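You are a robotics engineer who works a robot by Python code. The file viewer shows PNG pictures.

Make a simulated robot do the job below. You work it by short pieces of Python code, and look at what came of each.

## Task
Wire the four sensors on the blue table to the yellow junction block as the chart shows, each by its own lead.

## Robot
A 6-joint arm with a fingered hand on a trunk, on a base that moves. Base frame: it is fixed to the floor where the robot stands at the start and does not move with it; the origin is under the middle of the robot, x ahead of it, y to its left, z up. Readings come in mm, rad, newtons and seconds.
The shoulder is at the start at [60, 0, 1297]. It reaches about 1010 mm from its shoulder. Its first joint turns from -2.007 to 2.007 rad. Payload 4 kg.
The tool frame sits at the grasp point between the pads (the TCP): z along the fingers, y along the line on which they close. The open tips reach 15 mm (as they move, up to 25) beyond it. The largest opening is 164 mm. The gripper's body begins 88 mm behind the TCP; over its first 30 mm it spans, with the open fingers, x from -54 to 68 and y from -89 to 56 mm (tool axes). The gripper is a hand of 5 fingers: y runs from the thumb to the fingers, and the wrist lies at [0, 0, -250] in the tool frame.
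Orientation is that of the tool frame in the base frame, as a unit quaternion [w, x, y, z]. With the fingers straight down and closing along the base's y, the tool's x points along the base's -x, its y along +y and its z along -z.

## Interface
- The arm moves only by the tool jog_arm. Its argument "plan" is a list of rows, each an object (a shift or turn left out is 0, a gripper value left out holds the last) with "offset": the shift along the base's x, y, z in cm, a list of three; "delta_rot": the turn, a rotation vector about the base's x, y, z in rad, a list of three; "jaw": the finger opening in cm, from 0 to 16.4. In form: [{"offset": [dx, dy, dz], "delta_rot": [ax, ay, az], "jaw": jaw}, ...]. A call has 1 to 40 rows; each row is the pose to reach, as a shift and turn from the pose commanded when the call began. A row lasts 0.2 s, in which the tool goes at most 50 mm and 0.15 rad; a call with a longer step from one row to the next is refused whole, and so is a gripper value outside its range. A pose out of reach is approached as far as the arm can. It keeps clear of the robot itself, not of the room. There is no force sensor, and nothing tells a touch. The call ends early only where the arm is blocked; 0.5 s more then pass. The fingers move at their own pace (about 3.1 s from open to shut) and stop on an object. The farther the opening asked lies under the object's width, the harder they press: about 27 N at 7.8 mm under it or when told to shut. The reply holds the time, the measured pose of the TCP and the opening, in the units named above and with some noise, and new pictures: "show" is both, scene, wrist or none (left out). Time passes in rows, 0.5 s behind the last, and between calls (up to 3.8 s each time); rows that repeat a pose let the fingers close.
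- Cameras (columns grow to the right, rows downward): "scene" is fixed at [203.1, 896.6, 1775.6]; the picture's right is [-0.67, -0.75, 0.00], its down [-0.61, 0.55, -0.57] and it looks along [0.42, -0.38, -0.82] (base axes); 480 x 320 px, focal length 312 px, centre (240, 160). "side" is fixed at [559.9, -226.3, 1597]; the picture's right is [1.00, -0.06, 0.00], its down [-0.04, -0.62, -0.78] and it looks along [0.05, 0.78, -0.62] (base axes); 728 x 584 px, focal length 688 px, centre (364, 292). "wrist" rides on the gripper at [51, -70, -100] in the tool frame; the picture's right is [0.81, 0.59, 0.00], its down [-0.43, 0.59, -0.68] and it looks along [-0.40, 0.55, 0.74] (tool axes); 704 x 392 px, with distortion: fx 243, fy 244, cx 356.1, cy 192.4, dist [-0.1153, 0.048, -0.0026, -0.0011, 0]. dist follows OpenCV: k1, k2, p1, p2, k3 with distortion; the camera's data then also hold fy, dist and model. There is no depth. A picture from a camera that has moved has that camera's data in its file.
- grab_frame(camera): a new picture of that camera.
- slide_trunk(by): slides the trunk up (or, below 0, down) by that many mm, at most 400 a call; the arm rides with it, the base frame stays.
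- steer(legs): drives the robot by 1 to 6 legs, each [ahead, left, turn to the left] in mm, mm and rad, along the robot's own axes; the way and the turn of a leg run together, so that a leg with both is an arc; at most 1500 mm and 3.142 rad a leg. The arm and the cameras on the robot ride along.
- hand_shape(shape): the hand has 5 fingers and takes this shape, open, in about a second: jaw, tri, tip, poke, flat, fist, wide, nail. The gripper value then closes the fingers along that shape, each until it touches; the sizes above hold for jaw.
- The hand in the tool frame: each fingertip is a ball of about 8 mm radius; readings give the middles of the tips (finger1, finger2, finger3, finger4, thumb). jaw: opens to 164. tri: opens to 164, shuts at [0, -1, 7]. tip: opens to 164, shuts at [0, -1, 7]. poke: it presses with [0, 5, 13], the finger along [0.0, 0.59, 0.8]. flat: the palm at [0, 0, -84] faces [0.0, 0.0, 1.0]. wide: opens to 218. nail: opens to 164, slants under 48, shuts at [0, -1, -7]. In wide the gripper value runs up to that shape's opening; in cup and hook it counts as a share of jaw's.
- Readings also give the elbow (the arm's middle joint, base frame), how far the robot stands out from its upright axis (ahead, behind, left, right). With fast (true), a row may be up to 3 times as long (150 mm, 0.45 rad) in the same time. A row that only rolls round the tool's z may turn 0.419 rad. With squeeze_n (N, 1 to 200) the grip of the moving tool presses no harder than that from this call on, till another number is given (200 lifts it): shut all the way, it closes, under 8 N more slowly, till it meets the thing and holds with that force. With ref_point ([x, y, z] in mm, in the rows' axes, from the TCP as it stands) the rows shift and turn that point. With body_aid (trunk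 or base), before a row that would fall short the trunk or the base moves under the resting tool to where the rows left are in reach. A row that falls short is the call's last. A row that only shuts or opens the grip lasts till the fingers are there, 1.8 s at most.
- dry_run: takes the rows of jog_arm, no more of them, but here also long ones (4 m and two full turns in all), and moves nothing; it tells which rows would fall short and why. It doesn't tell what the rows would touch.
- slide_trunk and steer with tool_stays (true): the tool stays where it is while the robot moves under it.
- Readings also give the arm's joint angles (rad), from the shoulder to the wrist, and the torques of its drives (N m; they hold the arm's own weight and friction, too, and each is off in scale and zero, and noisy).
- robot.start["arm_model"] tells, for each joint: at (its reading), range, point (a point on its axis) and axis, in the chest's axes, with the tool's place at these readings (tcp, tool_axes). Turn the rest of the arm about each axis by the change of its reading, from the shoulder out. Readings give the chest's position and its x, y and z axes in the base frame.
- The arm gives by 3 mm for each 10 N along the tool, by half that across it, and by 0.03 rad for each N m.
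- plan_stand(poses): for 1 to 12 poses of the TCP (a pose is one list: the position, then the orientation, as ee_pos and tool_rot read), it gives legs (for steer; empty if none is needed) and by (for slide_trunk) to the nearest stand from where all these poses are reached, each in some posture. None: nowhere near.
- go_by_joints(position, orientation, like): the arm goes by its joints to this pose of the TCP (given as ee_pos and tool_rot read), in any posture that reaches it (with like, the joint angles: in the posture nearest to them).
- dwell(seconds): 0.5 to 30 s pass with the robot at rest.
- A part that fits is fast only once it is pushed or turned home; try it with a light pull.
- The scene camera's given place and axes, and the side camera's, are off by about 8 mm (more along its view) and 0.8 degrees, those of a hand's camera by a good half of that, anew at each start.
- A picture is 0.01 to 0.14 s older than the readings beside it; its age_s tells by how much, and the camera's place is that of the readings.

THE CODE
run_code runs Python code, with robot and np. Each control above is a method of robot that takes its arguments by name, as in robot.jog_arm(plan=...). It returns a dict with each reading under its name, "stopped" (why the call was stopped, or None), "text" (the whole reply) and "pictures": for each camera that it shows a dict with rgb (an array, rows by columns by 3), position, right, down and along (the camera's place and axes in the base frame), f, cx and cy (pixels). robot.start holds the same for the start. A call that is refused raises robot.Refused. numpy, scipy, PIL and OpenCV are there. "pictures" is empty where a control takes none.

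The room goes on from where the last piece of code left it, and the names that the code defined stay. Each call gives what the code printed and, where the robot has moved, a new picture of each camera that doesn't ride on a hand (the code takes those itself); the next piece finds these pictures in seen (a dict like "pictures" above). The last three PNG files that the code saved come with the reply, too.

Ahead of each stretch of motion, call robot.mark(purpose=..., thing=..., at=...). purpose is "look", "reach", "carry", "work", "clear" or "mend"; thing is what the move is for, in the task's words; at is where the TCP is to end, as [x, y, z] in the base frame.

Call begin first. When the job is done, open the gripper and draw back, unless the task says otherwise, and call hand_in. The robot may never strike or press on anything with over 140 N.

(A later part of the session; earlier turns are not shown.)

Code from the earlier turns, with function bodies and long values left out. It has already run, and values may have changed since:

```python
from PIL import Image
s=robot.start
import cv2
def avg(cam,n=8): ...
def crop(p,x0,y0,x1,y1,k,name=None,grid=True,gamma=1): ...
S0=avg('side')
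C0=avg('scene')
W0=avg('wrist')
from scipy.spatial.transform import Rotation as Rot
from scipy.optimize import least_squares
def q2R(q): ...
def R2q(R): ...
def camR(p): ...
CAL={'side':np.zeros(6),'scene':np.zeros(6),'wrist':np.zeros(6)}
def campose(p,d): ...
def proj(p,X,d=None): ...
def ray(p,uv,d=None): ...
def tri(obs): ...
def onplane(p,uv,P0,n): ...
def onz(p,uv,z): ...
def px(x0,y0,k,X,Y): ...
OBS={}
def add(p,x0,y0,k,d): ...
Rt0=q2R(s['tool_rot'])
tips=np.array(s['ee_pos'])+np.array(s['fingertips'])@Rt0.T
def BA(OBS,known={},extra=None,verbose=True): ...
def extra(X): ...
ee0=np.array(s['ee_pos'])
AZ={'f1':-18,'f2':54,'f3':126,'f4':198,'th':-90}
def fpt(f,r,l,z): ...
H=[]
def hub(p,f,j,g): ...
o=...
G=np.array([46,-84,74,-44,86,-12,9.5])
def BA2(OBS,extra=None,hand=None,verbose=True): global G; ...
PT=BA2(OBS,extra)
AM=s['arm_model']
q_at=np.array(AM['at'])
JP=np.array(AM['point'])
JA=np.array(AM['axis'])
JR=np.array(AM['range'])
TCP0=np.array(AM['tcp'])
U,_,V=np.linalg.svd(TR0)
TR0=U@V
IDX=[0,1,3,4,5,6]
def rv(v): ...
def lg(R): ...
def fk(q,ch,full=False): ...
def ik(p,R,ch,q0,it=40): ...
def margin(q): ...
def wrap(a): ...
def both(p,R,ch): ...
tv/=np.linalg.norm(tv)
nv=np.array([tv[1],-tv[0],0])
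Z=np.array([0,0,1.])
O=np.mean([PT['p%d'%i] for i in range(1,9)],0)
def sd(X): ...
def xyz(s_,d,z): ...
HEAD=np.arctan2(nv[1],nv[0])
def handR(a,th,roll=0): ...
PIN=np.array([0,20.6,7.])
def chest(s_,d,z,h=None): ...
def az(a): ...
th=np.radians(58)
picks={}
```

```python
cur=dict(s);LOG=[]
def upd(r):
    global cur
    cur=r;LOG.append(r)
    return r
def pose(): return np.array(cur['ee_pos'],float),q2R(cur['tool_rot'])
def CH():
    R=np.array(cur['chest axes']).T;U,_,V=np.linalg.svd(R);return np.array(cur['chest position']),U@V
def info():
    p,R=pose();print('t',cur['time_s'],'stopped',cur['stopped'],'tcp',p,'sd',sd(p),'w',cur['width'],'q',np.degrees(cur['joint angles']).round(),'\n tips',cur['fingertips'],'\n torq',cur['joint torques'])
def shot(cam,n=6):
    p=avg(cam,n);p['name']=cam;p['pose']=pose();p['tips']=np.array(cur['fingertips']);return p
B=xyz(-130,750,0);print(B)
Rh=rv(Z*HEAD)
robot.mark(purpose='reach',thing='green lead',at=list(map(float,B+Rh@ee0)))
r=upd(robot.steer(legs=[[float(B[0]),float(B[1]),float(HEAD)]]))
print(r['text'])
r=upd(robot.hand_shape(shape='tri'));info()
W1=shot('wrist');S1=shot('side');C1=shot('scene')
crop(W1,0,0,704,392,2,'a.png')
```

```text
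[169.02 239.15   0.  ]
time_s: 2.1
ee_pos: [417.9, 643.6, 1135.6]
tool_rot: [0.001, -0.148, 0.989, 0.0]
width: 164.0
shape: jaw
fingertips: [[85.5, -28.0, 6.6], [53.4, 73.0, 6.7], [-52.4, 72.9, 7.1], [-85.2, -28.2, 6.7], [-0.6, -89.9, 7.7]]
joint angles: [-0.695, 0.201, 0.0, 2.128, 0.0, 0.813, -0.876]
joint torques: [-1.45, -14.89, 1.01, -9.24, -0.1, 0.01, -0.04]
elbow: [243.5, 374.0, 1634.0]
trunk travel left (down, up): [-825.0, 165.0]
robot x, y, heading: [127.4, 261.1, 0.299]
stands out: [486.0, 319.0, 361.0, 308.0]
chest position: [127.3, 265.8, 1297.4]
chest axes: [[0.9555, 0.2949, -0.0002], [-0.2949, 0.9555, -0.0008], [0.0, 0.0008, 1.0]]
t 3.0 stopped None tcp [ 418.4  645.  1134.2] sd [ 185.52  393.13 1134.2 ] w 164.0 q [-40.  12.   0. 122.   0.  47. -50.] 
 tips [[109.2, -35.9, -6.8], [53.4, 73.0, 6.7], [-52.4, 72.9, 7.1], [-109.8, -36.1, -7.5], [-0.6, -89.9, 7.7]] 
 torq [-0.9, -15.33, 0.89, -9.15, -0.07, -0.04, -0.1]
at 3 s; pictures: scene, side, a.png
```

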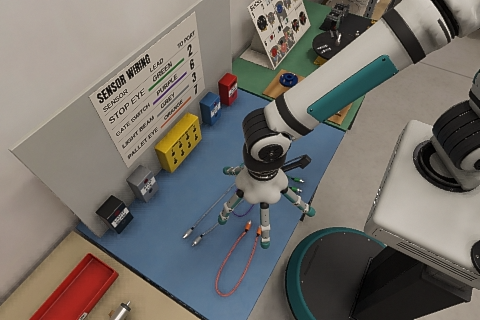

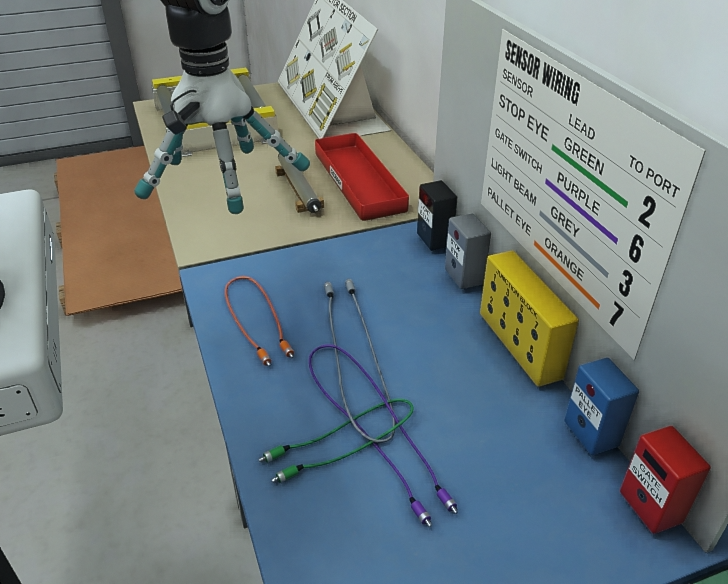

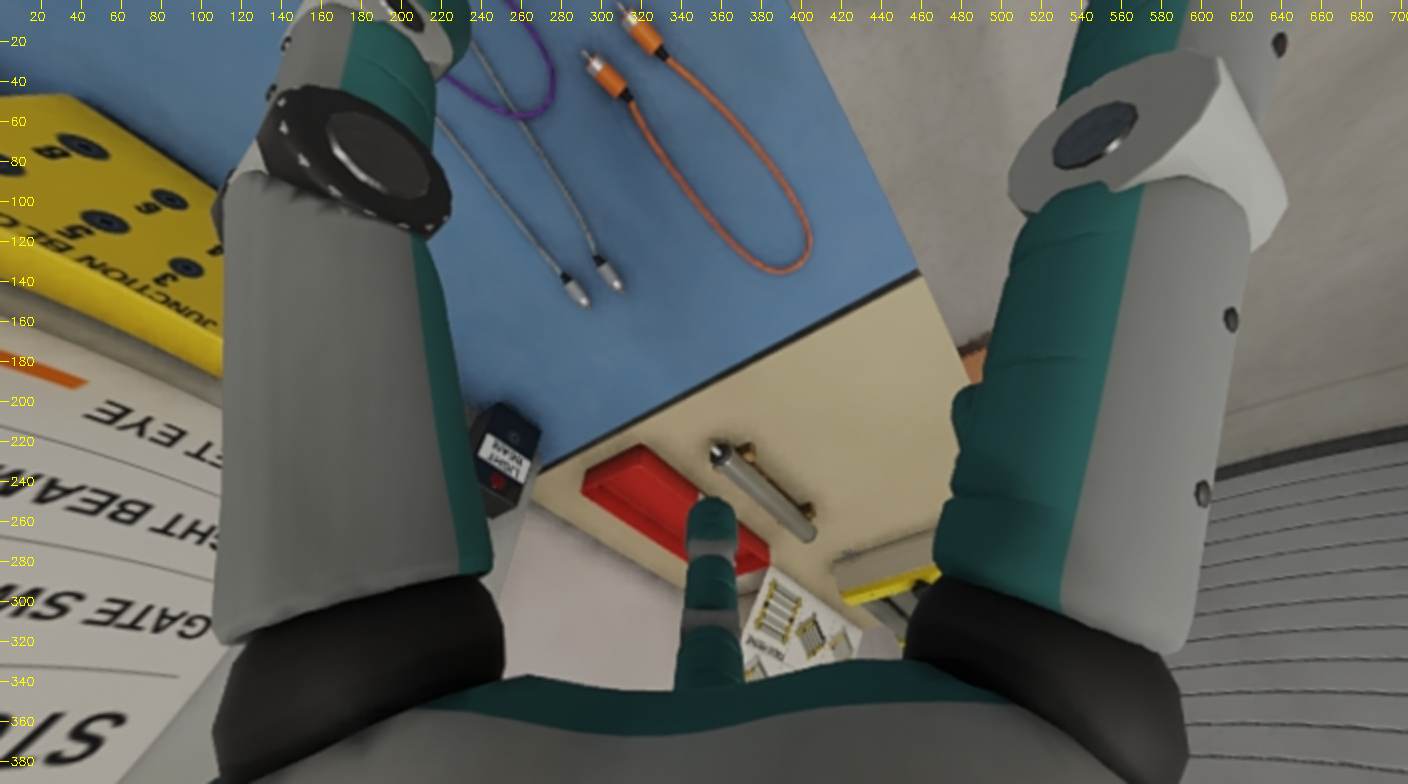

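```python
from scipy.spatial.transform import Slerp
from scipy.interpolate import CubicSpline, PchipInterpolator
def path(wps,step=30,rstep=0.11,ref=np.zeros(3),ease=True):
    """wps: list of (point of ref, R); returns list of (tcp,R)"""
    p0,R0=pose();P=[p0+R0@ref]+[np.array(w[0],float) for w in wps];Rs=[R0]+[w[1] for w in wps]
    L=[max(np.linalg.norm(P[i+1]-P[i])/step,np.linalg.norm(lg(Rs[i+1]@Rs[i].T))/rstep,1e-3) for i in range(len(wps))]
    T=np.concatenate([[0],np.cumsum(L)])
    n=int(np.ceil(T[-1]*(1.25 if ease else 1)));u=np.arange(1,n+1)/n
    if ease:
        a=.2;v=1/(1-a);u=np.where(u<a,v*u*u/(2*a),np.where(u>1-a,1-v*(1-u)**2/(2*a),v*(u-a/2)))
    t=np.clip(u*T[-1],0,T[-1])
    X=(PchipInterpolator(T,np.array(P))(t) if len(P)>2 else P[0]+np.outer(t/T[-1],P[1]-P[0]))
    RR=Slerp(T,Rot.from_matrix(Rs))(t).as_matrix()
    return [(x-R@ref,R) for x,R in zip(X,RR)]
def check(pl,show=True):
    q=np.array(cur['joint angles']);ch=CH();m=9;Q=[];em=0;dm=0
    for p,R in pl:
        q1,e=ik(p,R,ch,q);dm=max(dm,np.abs(q1-q).max());q=q1;m=min(m,margin(q));em=max(em,e);Q.append(q)
    wr=np.array([sd(p-250*R[:,2]) for p,R in pl])
    if show: print('rows',len(pl),'margin deg',np.degrees(m).round(1),'err',round(em,4),'max dq',round(dm,2),'min|j6|',np.degrees(np.abs(np.array(Q)[:,5]).min()).round(),'end q',np.degrees(q).round(),'wrist min d,z',wr[:,1].min().round(),wr[:,2].min().round())
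    return m,Q
def rows(pl,jaw=None):
    p0,R0=pose();out=[]
    for i,(p,R) in enumerate(pl):
        r={'offset':[float(v) for v in (p-p0)/10],'delta_rot':[float(v) for v in lg(R@R0.T)]}
        if jaw is not None:
            j=jaw[i] if hasattr(jaw,'__len__') else jaw
            if j is not None: r['jaw']=float(j)/10
        out.append(r)
    return out
def go(pl,jaw=None,**k):
    r=upd(robot.jog_arm(plan=rows(pl,jaw),**k));info()
    p,R=pose();print(' miss',p-pl[-1][0],np.degrees(lg(R@pl[-1][1].T)))
    return r
def mark(purpose,thing,at): robot.mark(purpose=purpose,thing=thing,at=[float(v) for v in at])
P,a=picks['G2'];R=handR(a,np.radians(58))
pl=path([(P+Z*75-a*15,R)],ref=PIN,step=35)
m,Q=check(pl)
print(robot.dry_run(plan=rows(pl,52))['text'])
```

```text
rows 19 margin deg -2.2 err 0.0 max dq 0.08 min|j6| 47.0 end q [-3. 66.  0. 88. -8. 83. -4.] wrist min d,z 175.0 1055.0
would fall short: row 18, 19 (row 18: joint 5 at its end (1 is at the shoulder); short by 10.0 mm and 0.052 rad; the last pose is in reach with the trunk moved by 50.0 mm; with body_aid the robot looks for a place from which the rows are in reach)
fingertips at the last pose, as now bent (base frame): [[450.0, 455.0, 959.0], [516.0, 428.0, 858.0], [568.0, 335.0, 858.0], [556.0, 264.0, 958.0], [467.0, 339.0, 996.0]]
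at 3 s; pictures: scene, side
```

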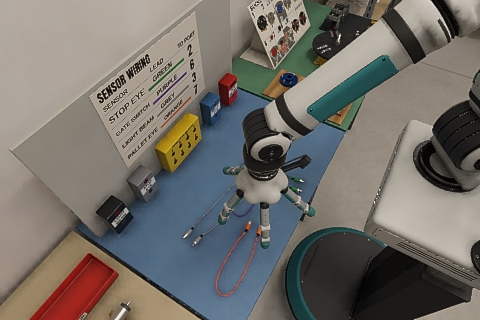

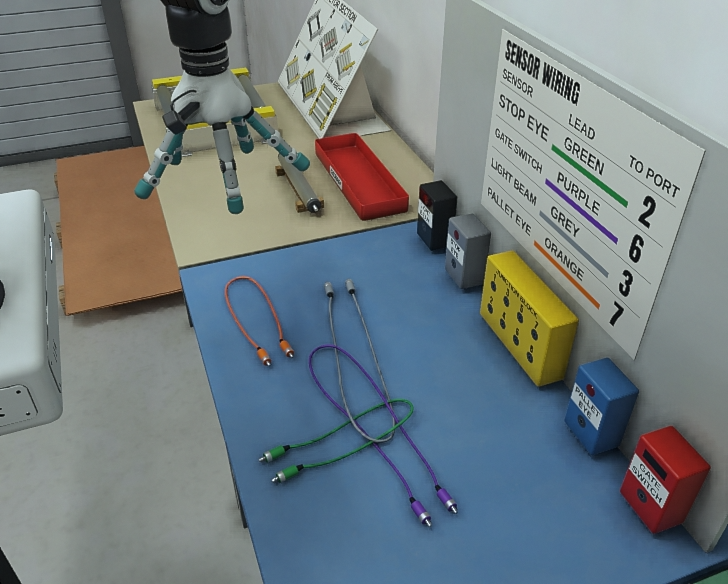

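```python
cp,cR=CH();print(sd(cp))
for dd in(0,-45):
  for dz in(0,40,80,120):
    ch=(cp+Z*dz-nv*dd,cR);out=[]
    for n in['G1','G2','P1','O1','O2','Y1']:
        P,a=picks[n]
        for h in(0,50):
            R=handR(a,np.radians(62));b=both(P+Z*h-R@PIN,R,ch);out.append(None if b is None else int(np.degrees(b[0][5])))
    for n in['black','grey','p2','p3','p6','p7','blue','red']:
        R=handR(nv,np.radians(62),0);b=both(PT[n]-24*nv-R@PIN,R,ch);out.append(None if b is None else tuple(np.degrees(b[1][[3,4,6]]).astype(int).tolist()))
    print(dd,dz,out)
```

```text
[ -90.58  781.07 1296.8 ]
0 0 [83, 84, 84, 85, 62, 62, 78, 78, 80, 81, 58, 58, (56, 69, 138), (78, 44, 159), (91, 22, 172), (98, 16, 174), (95, 10, 177), (101, 4, 178), (93, -15, -175), (84, -34, -166)]
0 40 [83, 83, 83, 84, 62, 62, 77, 78, 80, 80, 58, 58, (48, 70, 137), (72, 43, 160), (86, 22, 173), (94, 16, 174), (90, 10, 177), (96, 4, 178), (88, -14, -175), (79, -34, -166)]
0 80 [83, 83, 84, 83, 62, 62, 78, 77, 81, 80, 58, 58, (37, 73, 133), (66, 43, 160), (80, 21, 173), (89, 16, 175), (84, 9, 177), (92, 4, 178), (82, -14, -175), (73, -34, -166)]
0 120 [85, 83, 86, 84, 62, 62, 79, 78, 82, 80, 58, 58, None, (57, 44, 159), (73, 22, 173), (83, 15, 175), (77, 10, 177), (86, 4, 178), (76, -14, -175), (65, -34, -166)]
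-45 0 [76, 78, 77, 78, 62, 62, 76, 77, 78, 79, 59, 58, (66, 65, 145), (87, 43, 164), (99, 22, 174), (106, 16, 176), (103, 10, 178), (109, 4, 179), (102, -15, -177), (93, -34, -169)]
-45 40 [76, 77, 76, 77, 61, 62, 75, 76, 78, 78, 59, 59, (60, 65, 145), (81, 42, 165), (94, 22, 175), (102, 16, 176), (98, 10, 178), (105, 4, 179), (97, -14, -177), (88, -33, -170)]
-45 80 [76, 76, 77, 77, 61, 62, 75, 75, 78, 78, 59, 59, (52, 66, 144), (75, 42, 165), (88, 21, 175), (97, 16, 177), (92, 10, 178), (100, 4, 179), (91, -14, -177), (82, -33, -170)]
-45 120 [77, 76, 78, 77, 62, 61, 76, 75, 79, 78, 59, 59, (41, 69, 141), (68, 42, 164), (82, 21, 175), (92, 16, 177), (86, 10, 178), (94, 4, 179), (84, -14, -177), (75, -33, -170)]
at 3 s; pictures: none, as the robot has not moved
```

```python
P,a=picks['G2'];R=handR(a,np.radians(58))
mark('reach','green lead',P+Z*70-a*15-R@PIN)
r=upd(robot.steer(legs=[[52.,-38.,0.]]));info();print(sd(CH()[0]),cur['robot x, y, heading'])
W2=shot('wrist');S2=shot('side')
pl=path([(P+Z*70-a*15,R)],ref=PIN,step=35)
m,Q=check(pl)
if m>0.03:
    go(pl,52)
    W3=shot('wrist');S3=shot('side');C3=shot('scene')
    crop(W3,0,0,704,392,2,'a.png')
    u,v=proj(S3,pose()[0]).astype(int)
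    crop(S3,u-70,v-130,u+150,v+100,5,'b.png')
```

```text
t 4.5 stopped None tcp [ 480.   623.2 1133.5] sd [ 146.71  340.56 1133.5 ] w 163.8 q [-40.  12.   0. 122.   0.  47. -50.] 
 tips [[112.5, -37.0, -11.3], [53.4, 73.0, 6.7], [-52.4, 72.9, 7.1], [-113.2, -37.5, -10.8], [-0.6, -89.9, 7.7]] 
 torq [-1.6, -15.21, 0.82, -9.46, -0.02, -0.02, -0.03]
[-128.15  728.44 1296.7 ] [186.5, 244.6, 0.298]
rows 19 margin deg 4.4 err 0.0 max dq 0.07 min|j6| 47.0 end q [-7. 63.  0. 98. -4. 77. -1.] wrist min d,z 175.0 1050.0
t 9.3 stopped None tcp [512.4 364.9 919.5] sd [-109.82  384.87  919.5 ] w 52.5 q [-7. 63.  0. 99. -4. 76. -2.] 
 tips [[112.5, -37.0, -11.3], [19.6, 28.4, 6.4], [-20.6, 28.5, 6.1], [-113.2, -37.5, -10.8], [-0.3, -34.0, 7.1]] 
 torq [-1.01, -23.89, 0.86, -3.67, -0.12, 0.91, -0.12]
 miss [-1.64 -2.25  1.5 ] [ 0.08 -0.06  0.02]
at 9 s; pictures: scene, side, a.png, b.png
```

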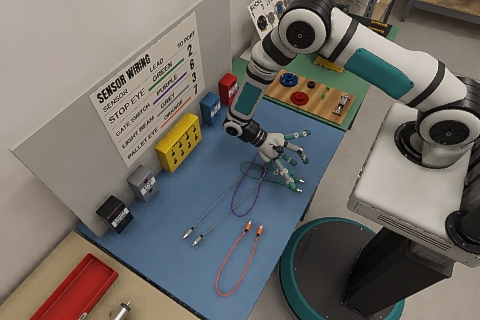

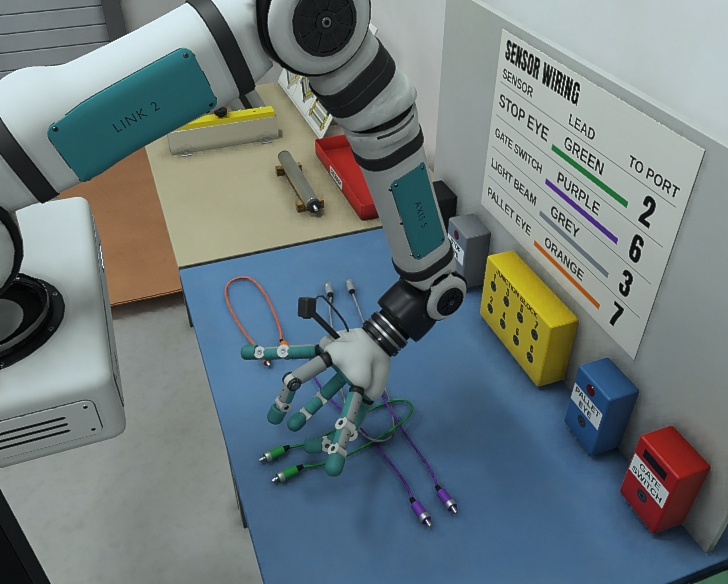

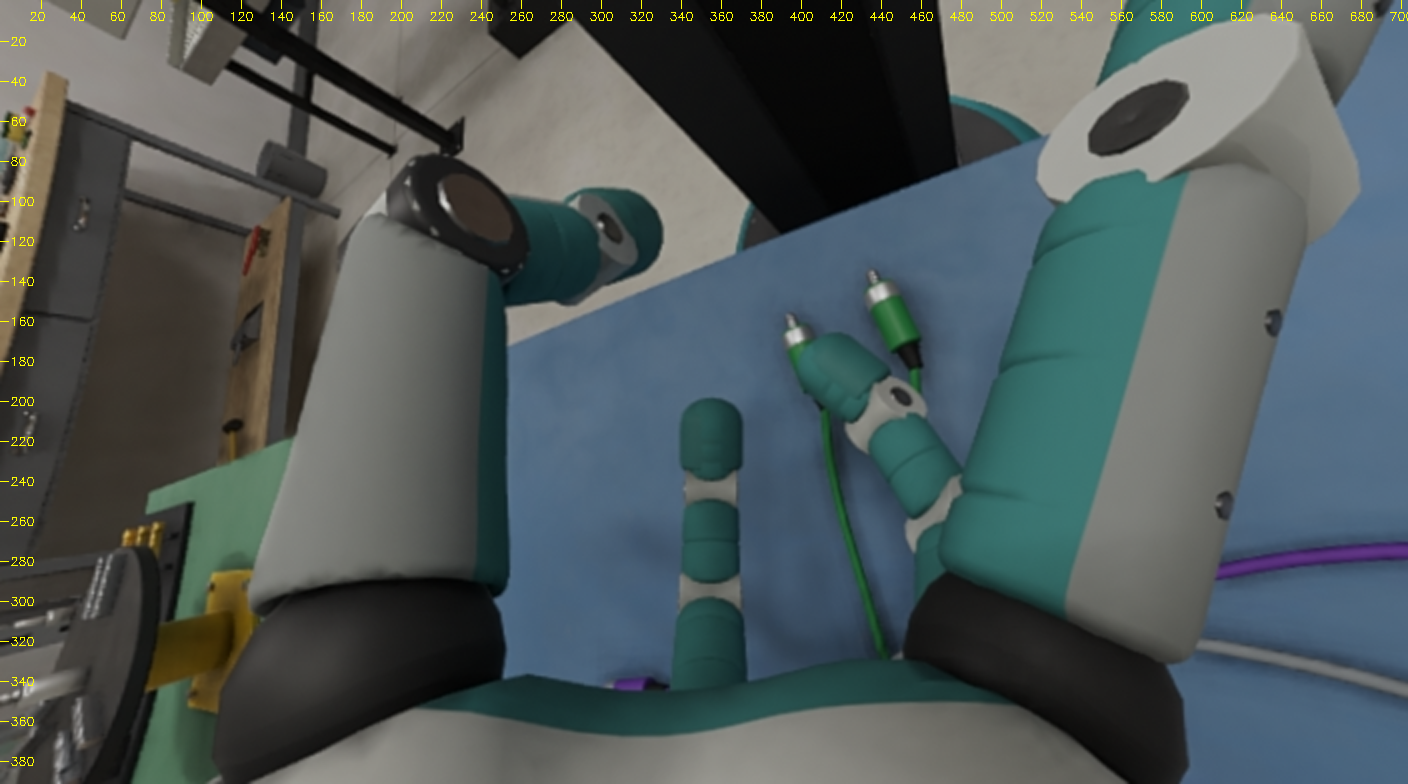

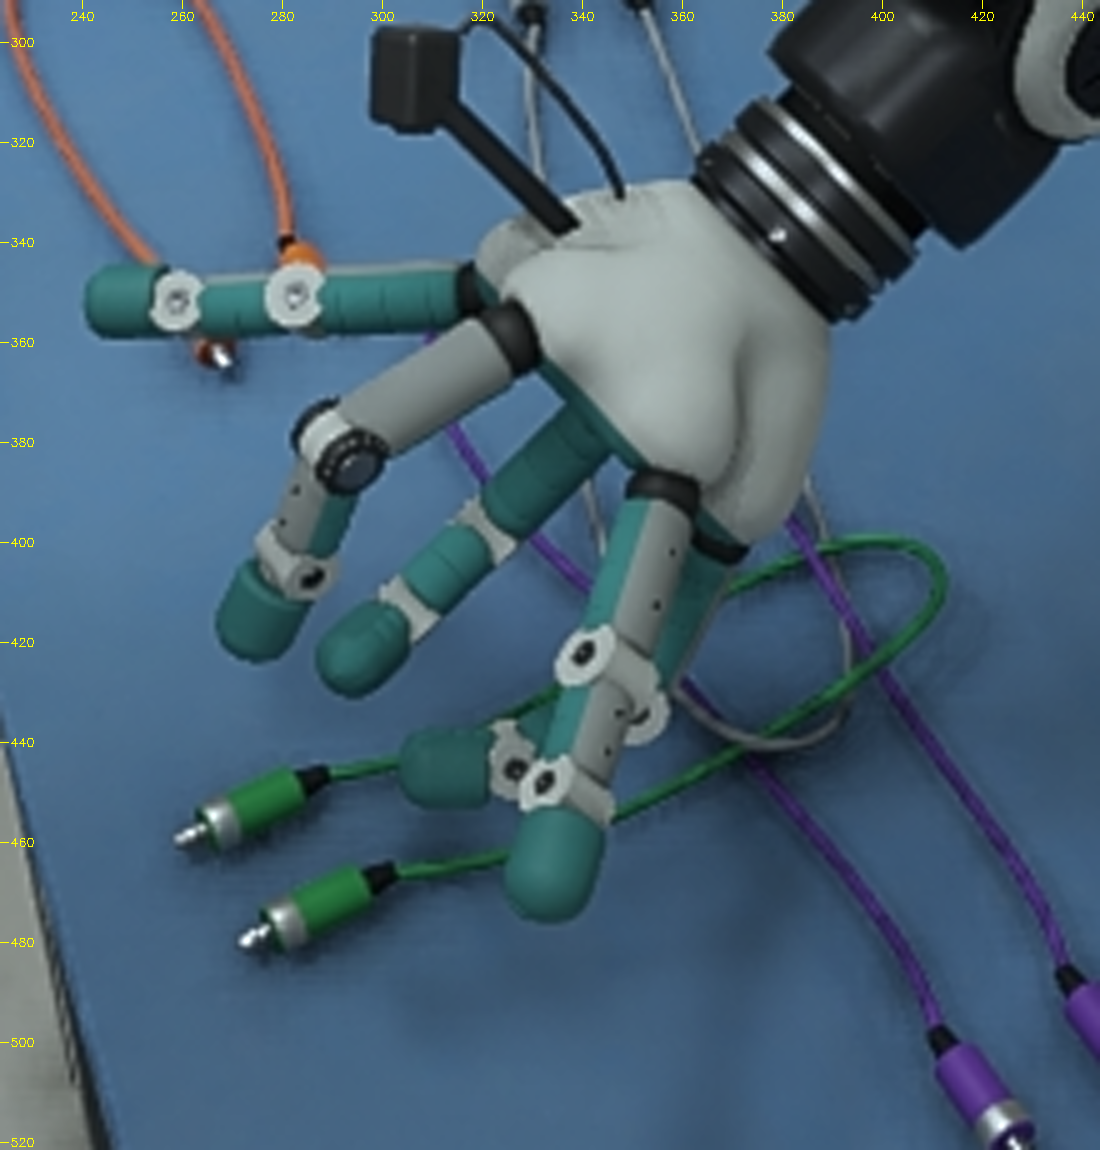

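```python
x0,y0=u-70,v-130;print(x0,y0)
def hubrz(p,uv,f,w=8.6):
    e,R=p['pose'];a=np.radians(AZ[f]);n=R@np.array([-np.sin(a),np.cos(a),0])
    sg=np.sign((np.array(p['position'])-e)@n)
    X=R.T@(onplane(p,uv,e+sg*w*n,n)-e)
    return np.array([X[0]*np.cos(a)+X[1]*np.sin(a),X[2]])
for f,j,XY in[('th','pip',(353,465)),('th','dip',(311,578)),('f3','dip',(517,769)),('f3','pip',(640,712)),('f1','pip',(295,295)),('f1','dip',(177,300)),('f4','pip',(583,653)),('f4','dip',(544,783))]:
    print(f,j,hubrz(S3,px(x0,y0,5,*XY),f))
for f,j,XY in[('th','pip',(476,206)),('th','dip',(608,225)),('f2','dip',(902,397)),('f1','pip',(1138,118))]:
    print(f,j,hubrz(W3,px(0,0,2,*XY),f))
def overlay(p,x0,y0,x1,y1,k,pts=[],balls=[],name='a.png',gamma=1,lines=[]):
    c=crop(p,x0,y0,x1,y1,k,gamma=gamma)
    T=lambda uv:(int(round((uv[0]-x0+.5)*k)),int(round((uv[1]-y0+.5)*k)))
    for X in pts: cv2.drawMarker(c,T(proj(p,X)),(255,0,0),cv2.MARKER_CROSS,9,1)
    for L in lines: cv2.polylines(c,[np.array([T(uv) for uv in proj(p,np.array(L))])],False,(255,0,255),1)
    for X,r in balls:
        cc,R=campose(p,CAL[p['name']]);v=X-cc;v/=np.linalg.norm(v);e1=np.cross(v,[.3,.2,1]);e1/=np.linalg.norm(e1);e2=np.cross(v,e1)
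        an=np.linspace(0,2*np.pi,40);cv2.polylines(c,[np.array([T(uv) for uv in proj(p,X+r*(np.outer(np.cos(an),e1)+np.outer(np.sin(an),e2)))])],True,(255,0,0),1)
    if name: Image.fromarray(c).save(name)
    return c
def wtips(p): e,R=p['pose'];return e+p['tips']@R.T
overlay(W3,270,80,480,260,6,[PT[n] for n in['G1b','G1t','G2b','G2t']],[(t,8) for t in wtips(W3)],'a.png')
overlay(S3,235,335,375,490,8,[],[(t,8) for t in wtips(S3)],'b.png')
crop(W2,0,0,704,392,2,'c.png')
```

```text
224 292
th pip [ 64.4  -40.82]
th dip [ 44.9  -12.15]
f3 dip [50.01 -8.38]
f3 pip [ 62.53 -40.75]
f1 pip [ 80.02 -50.54]
f1 dip [103.2  -26.21]
f4 pip [ 79.45 -50.97]
f4 dip [104.11 -26.52]
th pip [ 63.55 -38.34]
th dip [ 45.14 -11.96]
f2 dip [50.36 -7.31]
f1 pip [ 80.7  -49.76]
at 9 s; pictures: a.png, b.png, c.png
```

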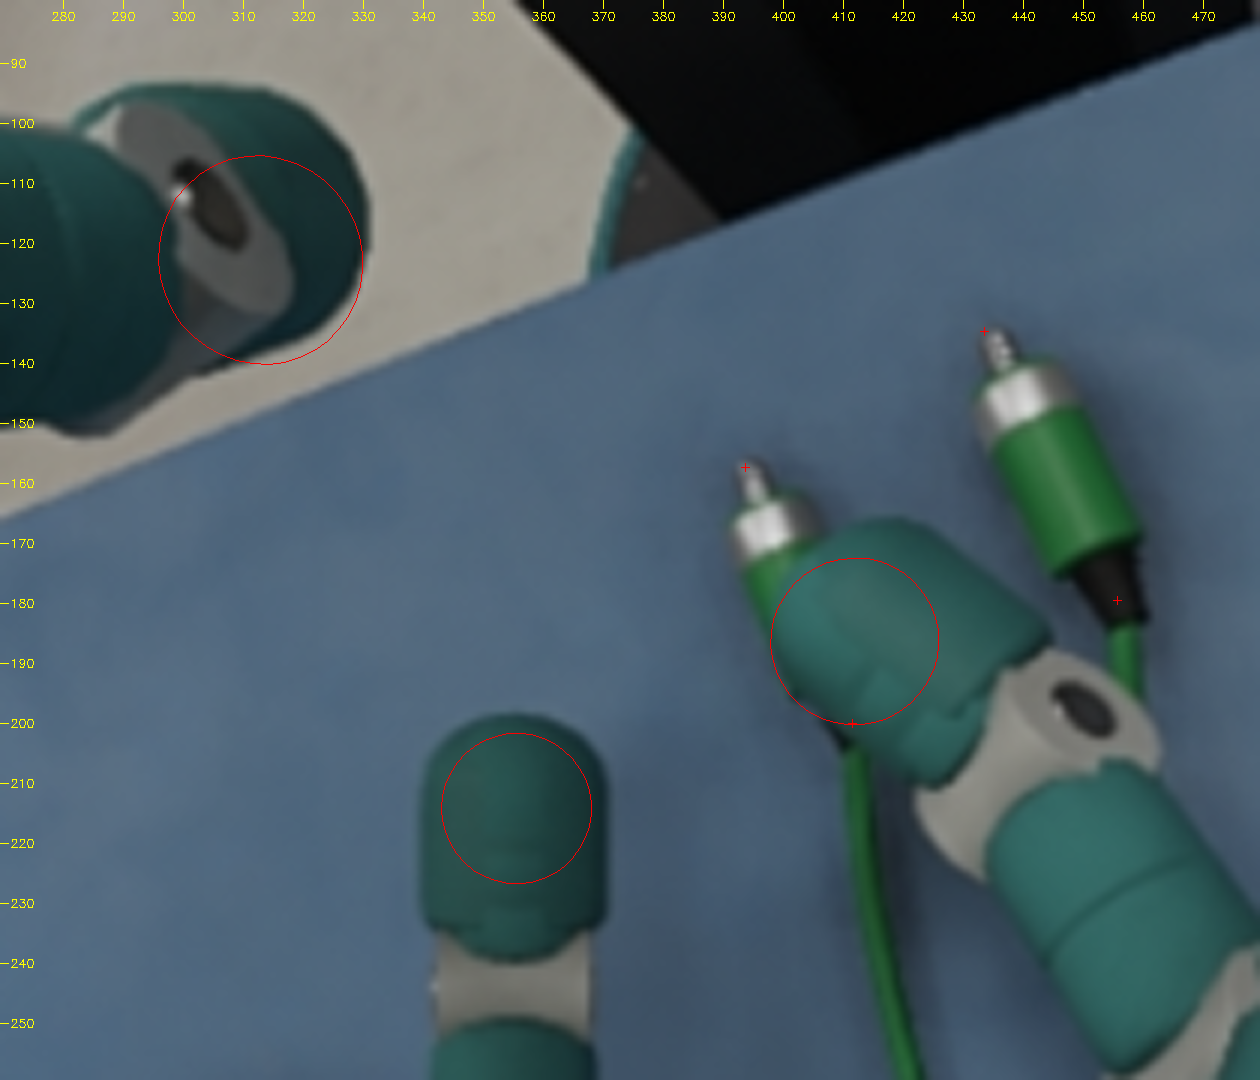

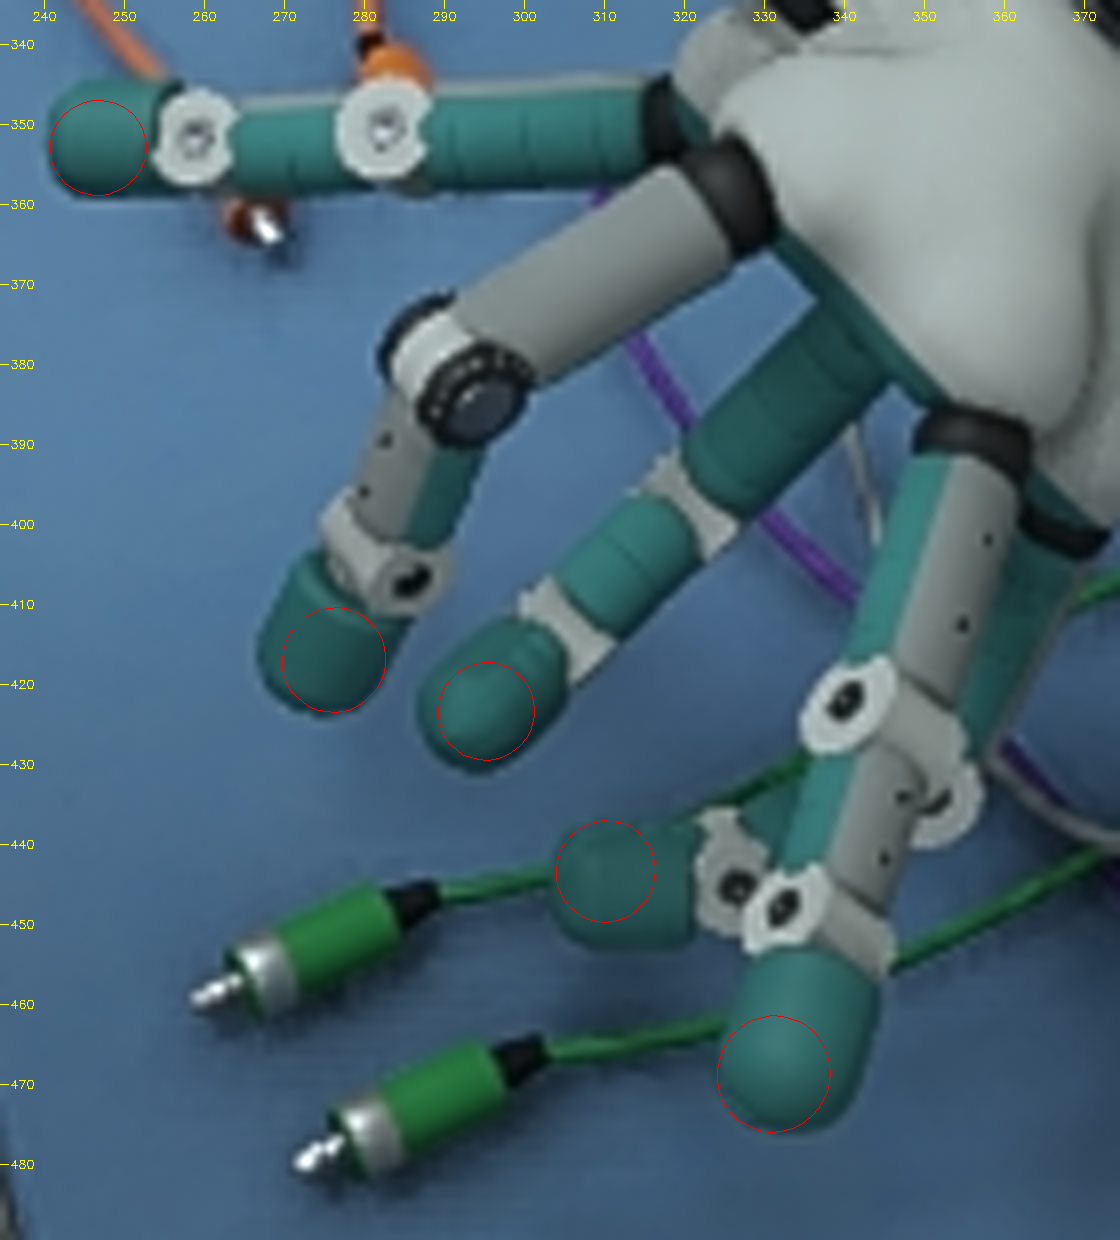

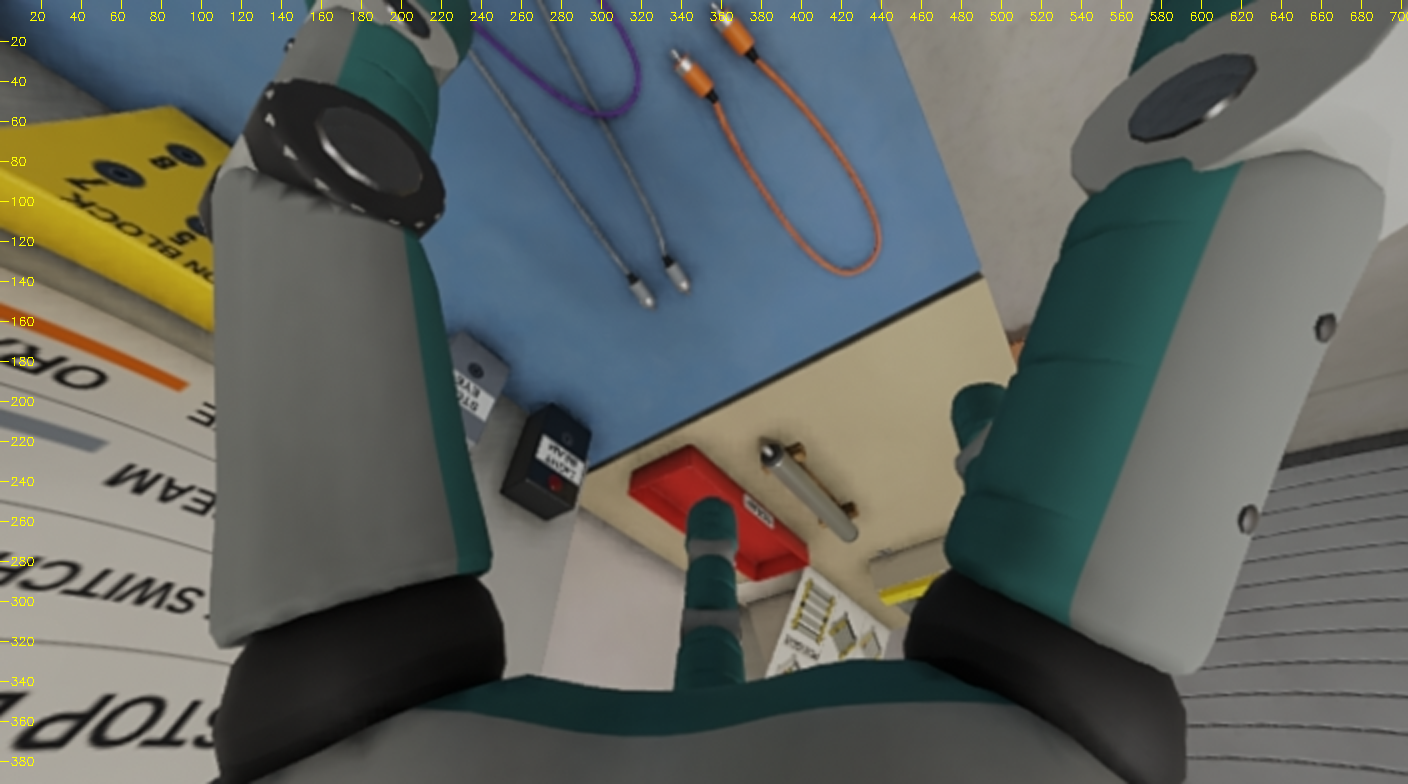

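```python
def plugmodel(T,a,pin=10,L=28,r=7,boot=10):
    a=a/np.linalg.norm(a);e1=np.cross(a,Z);e1/=np.linalg.norm(e1);e2=np.cross(a,e1);an=np.linspace(0,2*np.pi,25)
    C=lambda x,rr:T-a*x+rr*(np.outer(np.cos(an),e1)+np.outer(np.sin(an),e2))
    return [C(pin,r),C(pin+L,r),C(2,2.2),C(pin+L+boot,3.2),np.array([T,T-a*(pin+L+boot)])]
add(W3,270,80,6,dict(G1t=(996,327),G1b=(1112,592),G2t=(748,458)))
add(W2,0,0,2,dict(grey=(475,371),black=(567,439),p8=(185,156),p7=(120,174),oL=(186,388),O2b=(712,96),O1b=(753,56),Y1b=(668,260),Y2b=(633,279)))
add(W1,0,0,2,dict(black=(514,437),p8=(85,147),p6=(170,200),p5=(104,222),p3=(186,269),O2b=(629,95),O1b=(661,53),Y1b=(599,259),Y2b=(566,278)))
for n,o in OBS.items():
    for p,uv in o:
        if p is W1 or p is W2 or p is W3: print(n,np.round(proj(p,PT[n])-uv,1),end=' ')
print()
PT=BA2(OBS,extra)
for n in PT: print(n,sd(PT[n]),end='; ')
L=[]
for n in['G1','G2']:
    T=PT[n+'t'].copy();b=PT[n+'b'];T[2]=b[2];print(n,T,b,np.linalg.norm(T-b));L+=plugmodel(T,T-b)
overlay(W3,380,125,470,210,12,lines=L,name='a.png')
overlay(S3,252,438,312,492,18,lines=L,name='b.png')
```

```text
p3 [-0.1 -1.3] p5 [ 0.4 -0.7] p6 [-0.5 -0.8] p7 [-0.9 -0.8] p8 [-0.1 -1.1] p8 [-1.5 -1. ] grey [ 0.6 -0.7] black [ 0.7 -0.7] black [ 0.4 -0.4] oL [-1.6 -0.4] G1b [0.8 1.4] G1t [-2.   0.6] G2t [-0.5  1.5] O1b [ 0.3 -1.9] O1b [ 1.5 -0.8] O2b [ 0.8 -1. ] O2b [-0.4 -0.6] Y1b [-0.  -0.3] Y1b [-0.   0.1] Y2b [-0.3 -0.8] Y2b [-0.2 -0.4] 
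35.259070631977885 320 [[ 3.56 -0.74 -4.45  6.72  1.31  2.24]
 [-2.09 -2.25 -1.2   6.08  2.13 10.61]
 [-0.21  4.29  4.22 -4.5  -3.92 -2.97]] [ 47.63 -87.77  74.53 -45.8   86.19 -14.4    8.55] [1.64 1.65 2.09 1.61 1.99 2.34 3.46 2.69 2.01 2.84 3.39 1.9  0.43 0.77 0.98 1.59 1.9  1.91 0.84 1.57 0.41 1.37 0.46 1.44 0.62 1.2  1.07 1.91]
p1 [ 63.06  -2.4  910.49]; p2 [ 63.04  -2.48 863.29]; p3 [ 21.12  -2.34 910.54]; p4 [ 21.13  -2.34 863.29]; p5 [-21.3   -1.99 910.6 ]; p6 [-21.06  -2.03 863.28]; p7 [-62.98  -1.5  910.41]; p8 [-62.95  -1.53 863.28]; blue [-198.96   -1.25  862.88]; red [-329.46   -0.91  862.87]; grey [200.25  -3.09 862.93]; black [330.06  -2.85 862.85]; chBL [209.15 -50.35 974.35]; chBR [-211.03  -49.19  974.34]; oL [ 42.34 -50.9  998.15]; oR [-125.68  -50.26  998.41]; yTR [-94.46  -1.8  950.04]; yTL [ 93.14  -3.18 949.25]; yBR [-93.23  -4.09 827.8 ]; yBL [ 93.53  -3.75 828.56]; G1b [-69.82 390.99 828.16]; G1t [-76.92 432.52 827.58]; G2b [-108.09  382.93  827.74]; G2t [-116.56  424.8   827.62]; P1b [-211.56  260.61  828.15]; P1t [-253.16  253.89  825.82]; P2b [-206.08  221.25  828.09]; P2t [-247.38  214.    824.57]; O1b [142.17 378.14 828.68]; O1t [ 99.76 371.56 829.01]; O2b [147.74 339.23 828.26]; O2t [106.13 332.03 827.5 ]; Y1b [234.85 224.7  828.29]; Y2b [230.16 185.06 828.37]; G1 [457.23 382.47 828.16] [494.89 401.37 828.16] 42.13987190814725
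G2 [476.17 346.81 827.74] [513.76 367.12 827.74] 42.721555844691444
at 9 s; pictures: a.png, b.png
```

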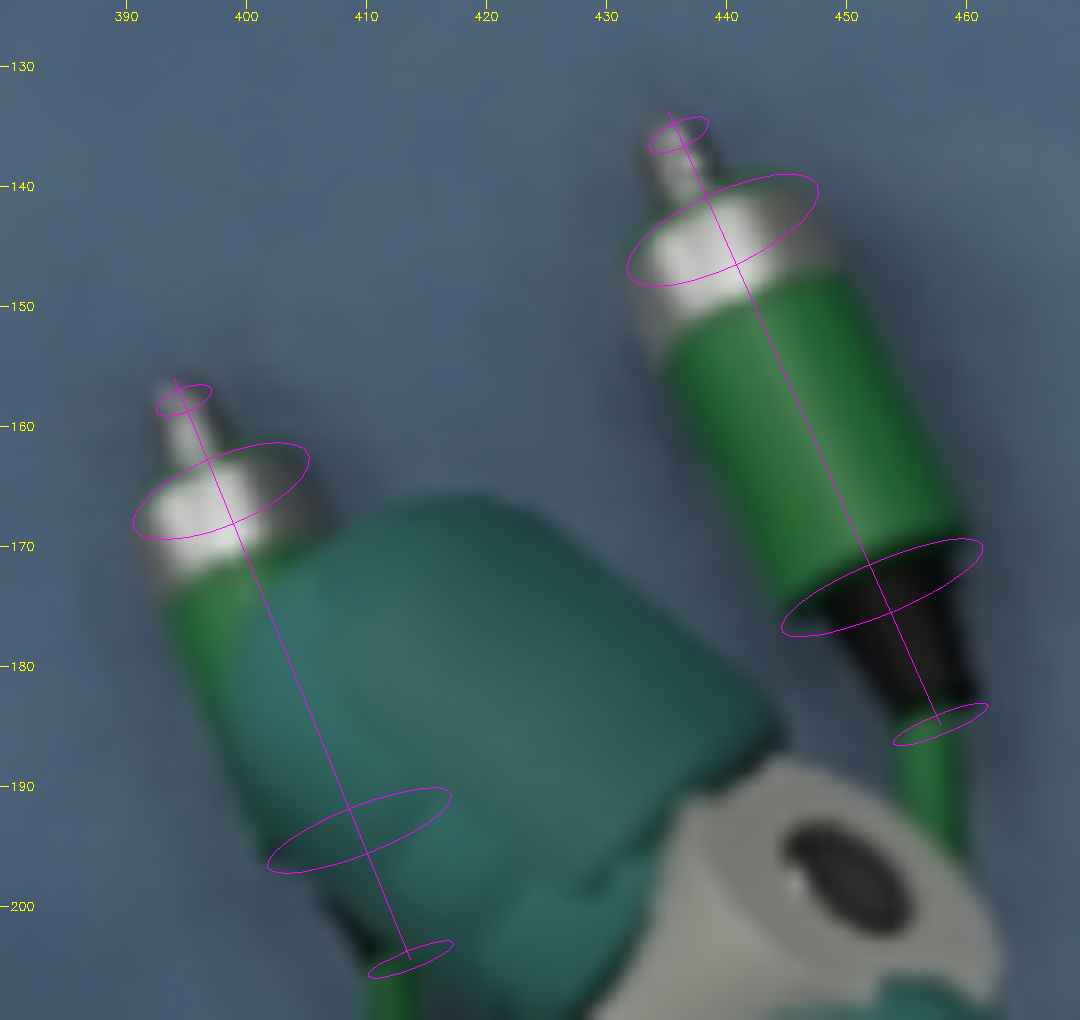

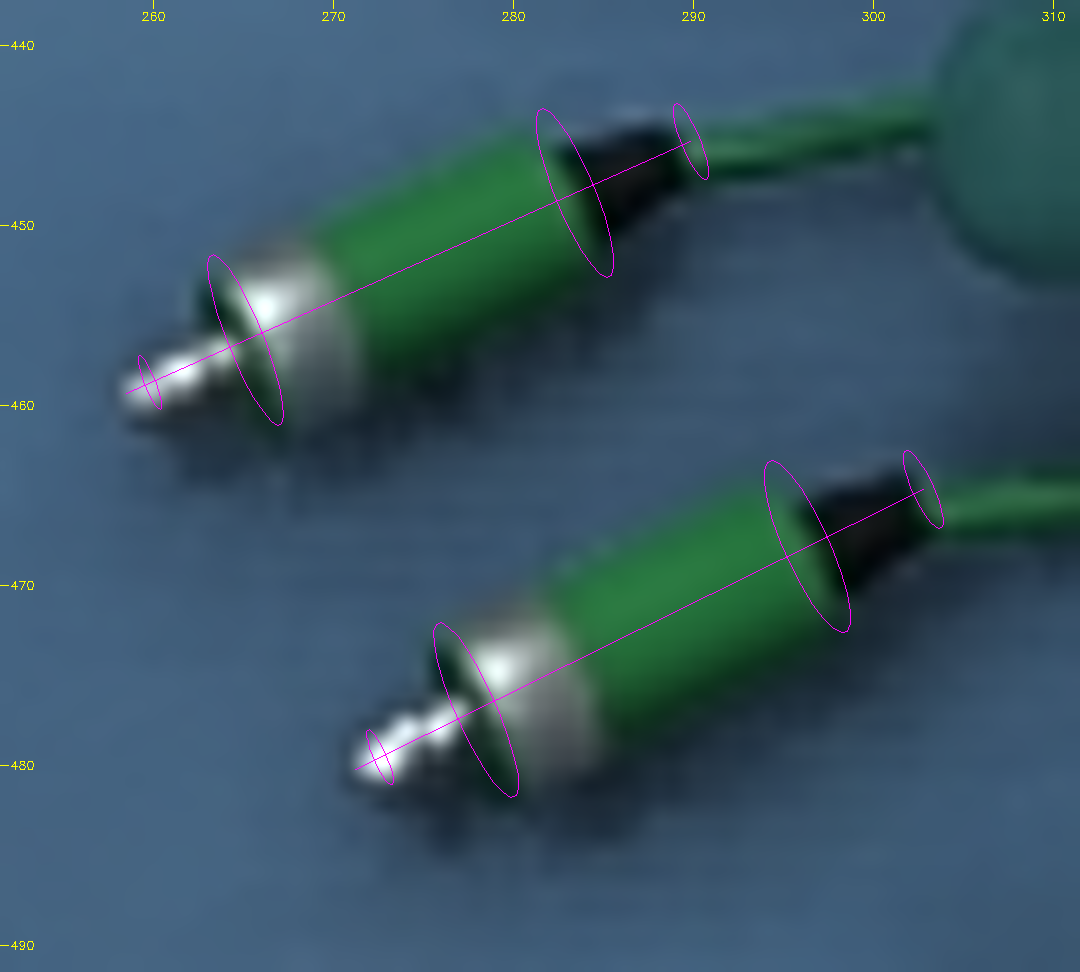

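```python
ZT=820.8
def pairpt(w): return np.array([0,0.809*(w+16)/2,6.5])
TH=np.radians(52)
T=PT['G2t'].copy();a=PT['G2t']-PT['G2b'];a[2]=0;a/=np.linalg.norm(a)
T=T+np.cross(a,Z)*0; Rg=handR(a,TH)
Pg=T-34*a;Pg[2]=ZT+8
pl=path([(Pg-2.7*a+Z*14,Rg)],ref=pairpt(46),step=18)
check(pl);go(pl,46)
W4=shot('wrist');S4=shot('side')
L=plugmodel(np.array([*T[:2],ZT+7]),a)
overlay(W4,300,120,470,250,7,lines=L,balls=[(t,8) for t in wtips(W4)],name='a.png')
overlay(S4,250,420,350,510,11,lines=L,balls=[(t,8) for t in wtips(S4)],name='b.png')
print(wtips(W4))
```

```text
rows 4 margin deg 6.9 err 0.0 max dq 0.06 min|j6| 65.0 end q [ -7.  66.   0. 101.  -4.  65.  -1.] wrist min d,z 183.0 1020.0
t 10.6 stopped None tcp [500.6 360.7 866.8] sd [-110.39  397.38  866.8 ] w 45.9 q [ -7.  66.   0. 101.  -4.  65.  -1.] 
 tips [[106.6, -35.0, -5.4], [17.1, 25.1, 7.2], [-17.5, 25.0, 7.0], [-107.0, -34.4, -5.6], [0.4, -31.9, 5.8]] 
 torq [-0.72, -23.25, 0.77, -2.64, -0.11, 0.87, -0.13]
 miss [1.22 1.35 0.24] [-0.15  0.05  0.09]
[[434.6  446.24 897.54]
 [501.02 380.33 842.54]
 [517.61 349.96 842.8 ]
 [536.9  258.73 897.59]
 [479.15 349.56 888.41]]
at 11 s; pictures: scene, side, a.png, b.png
```

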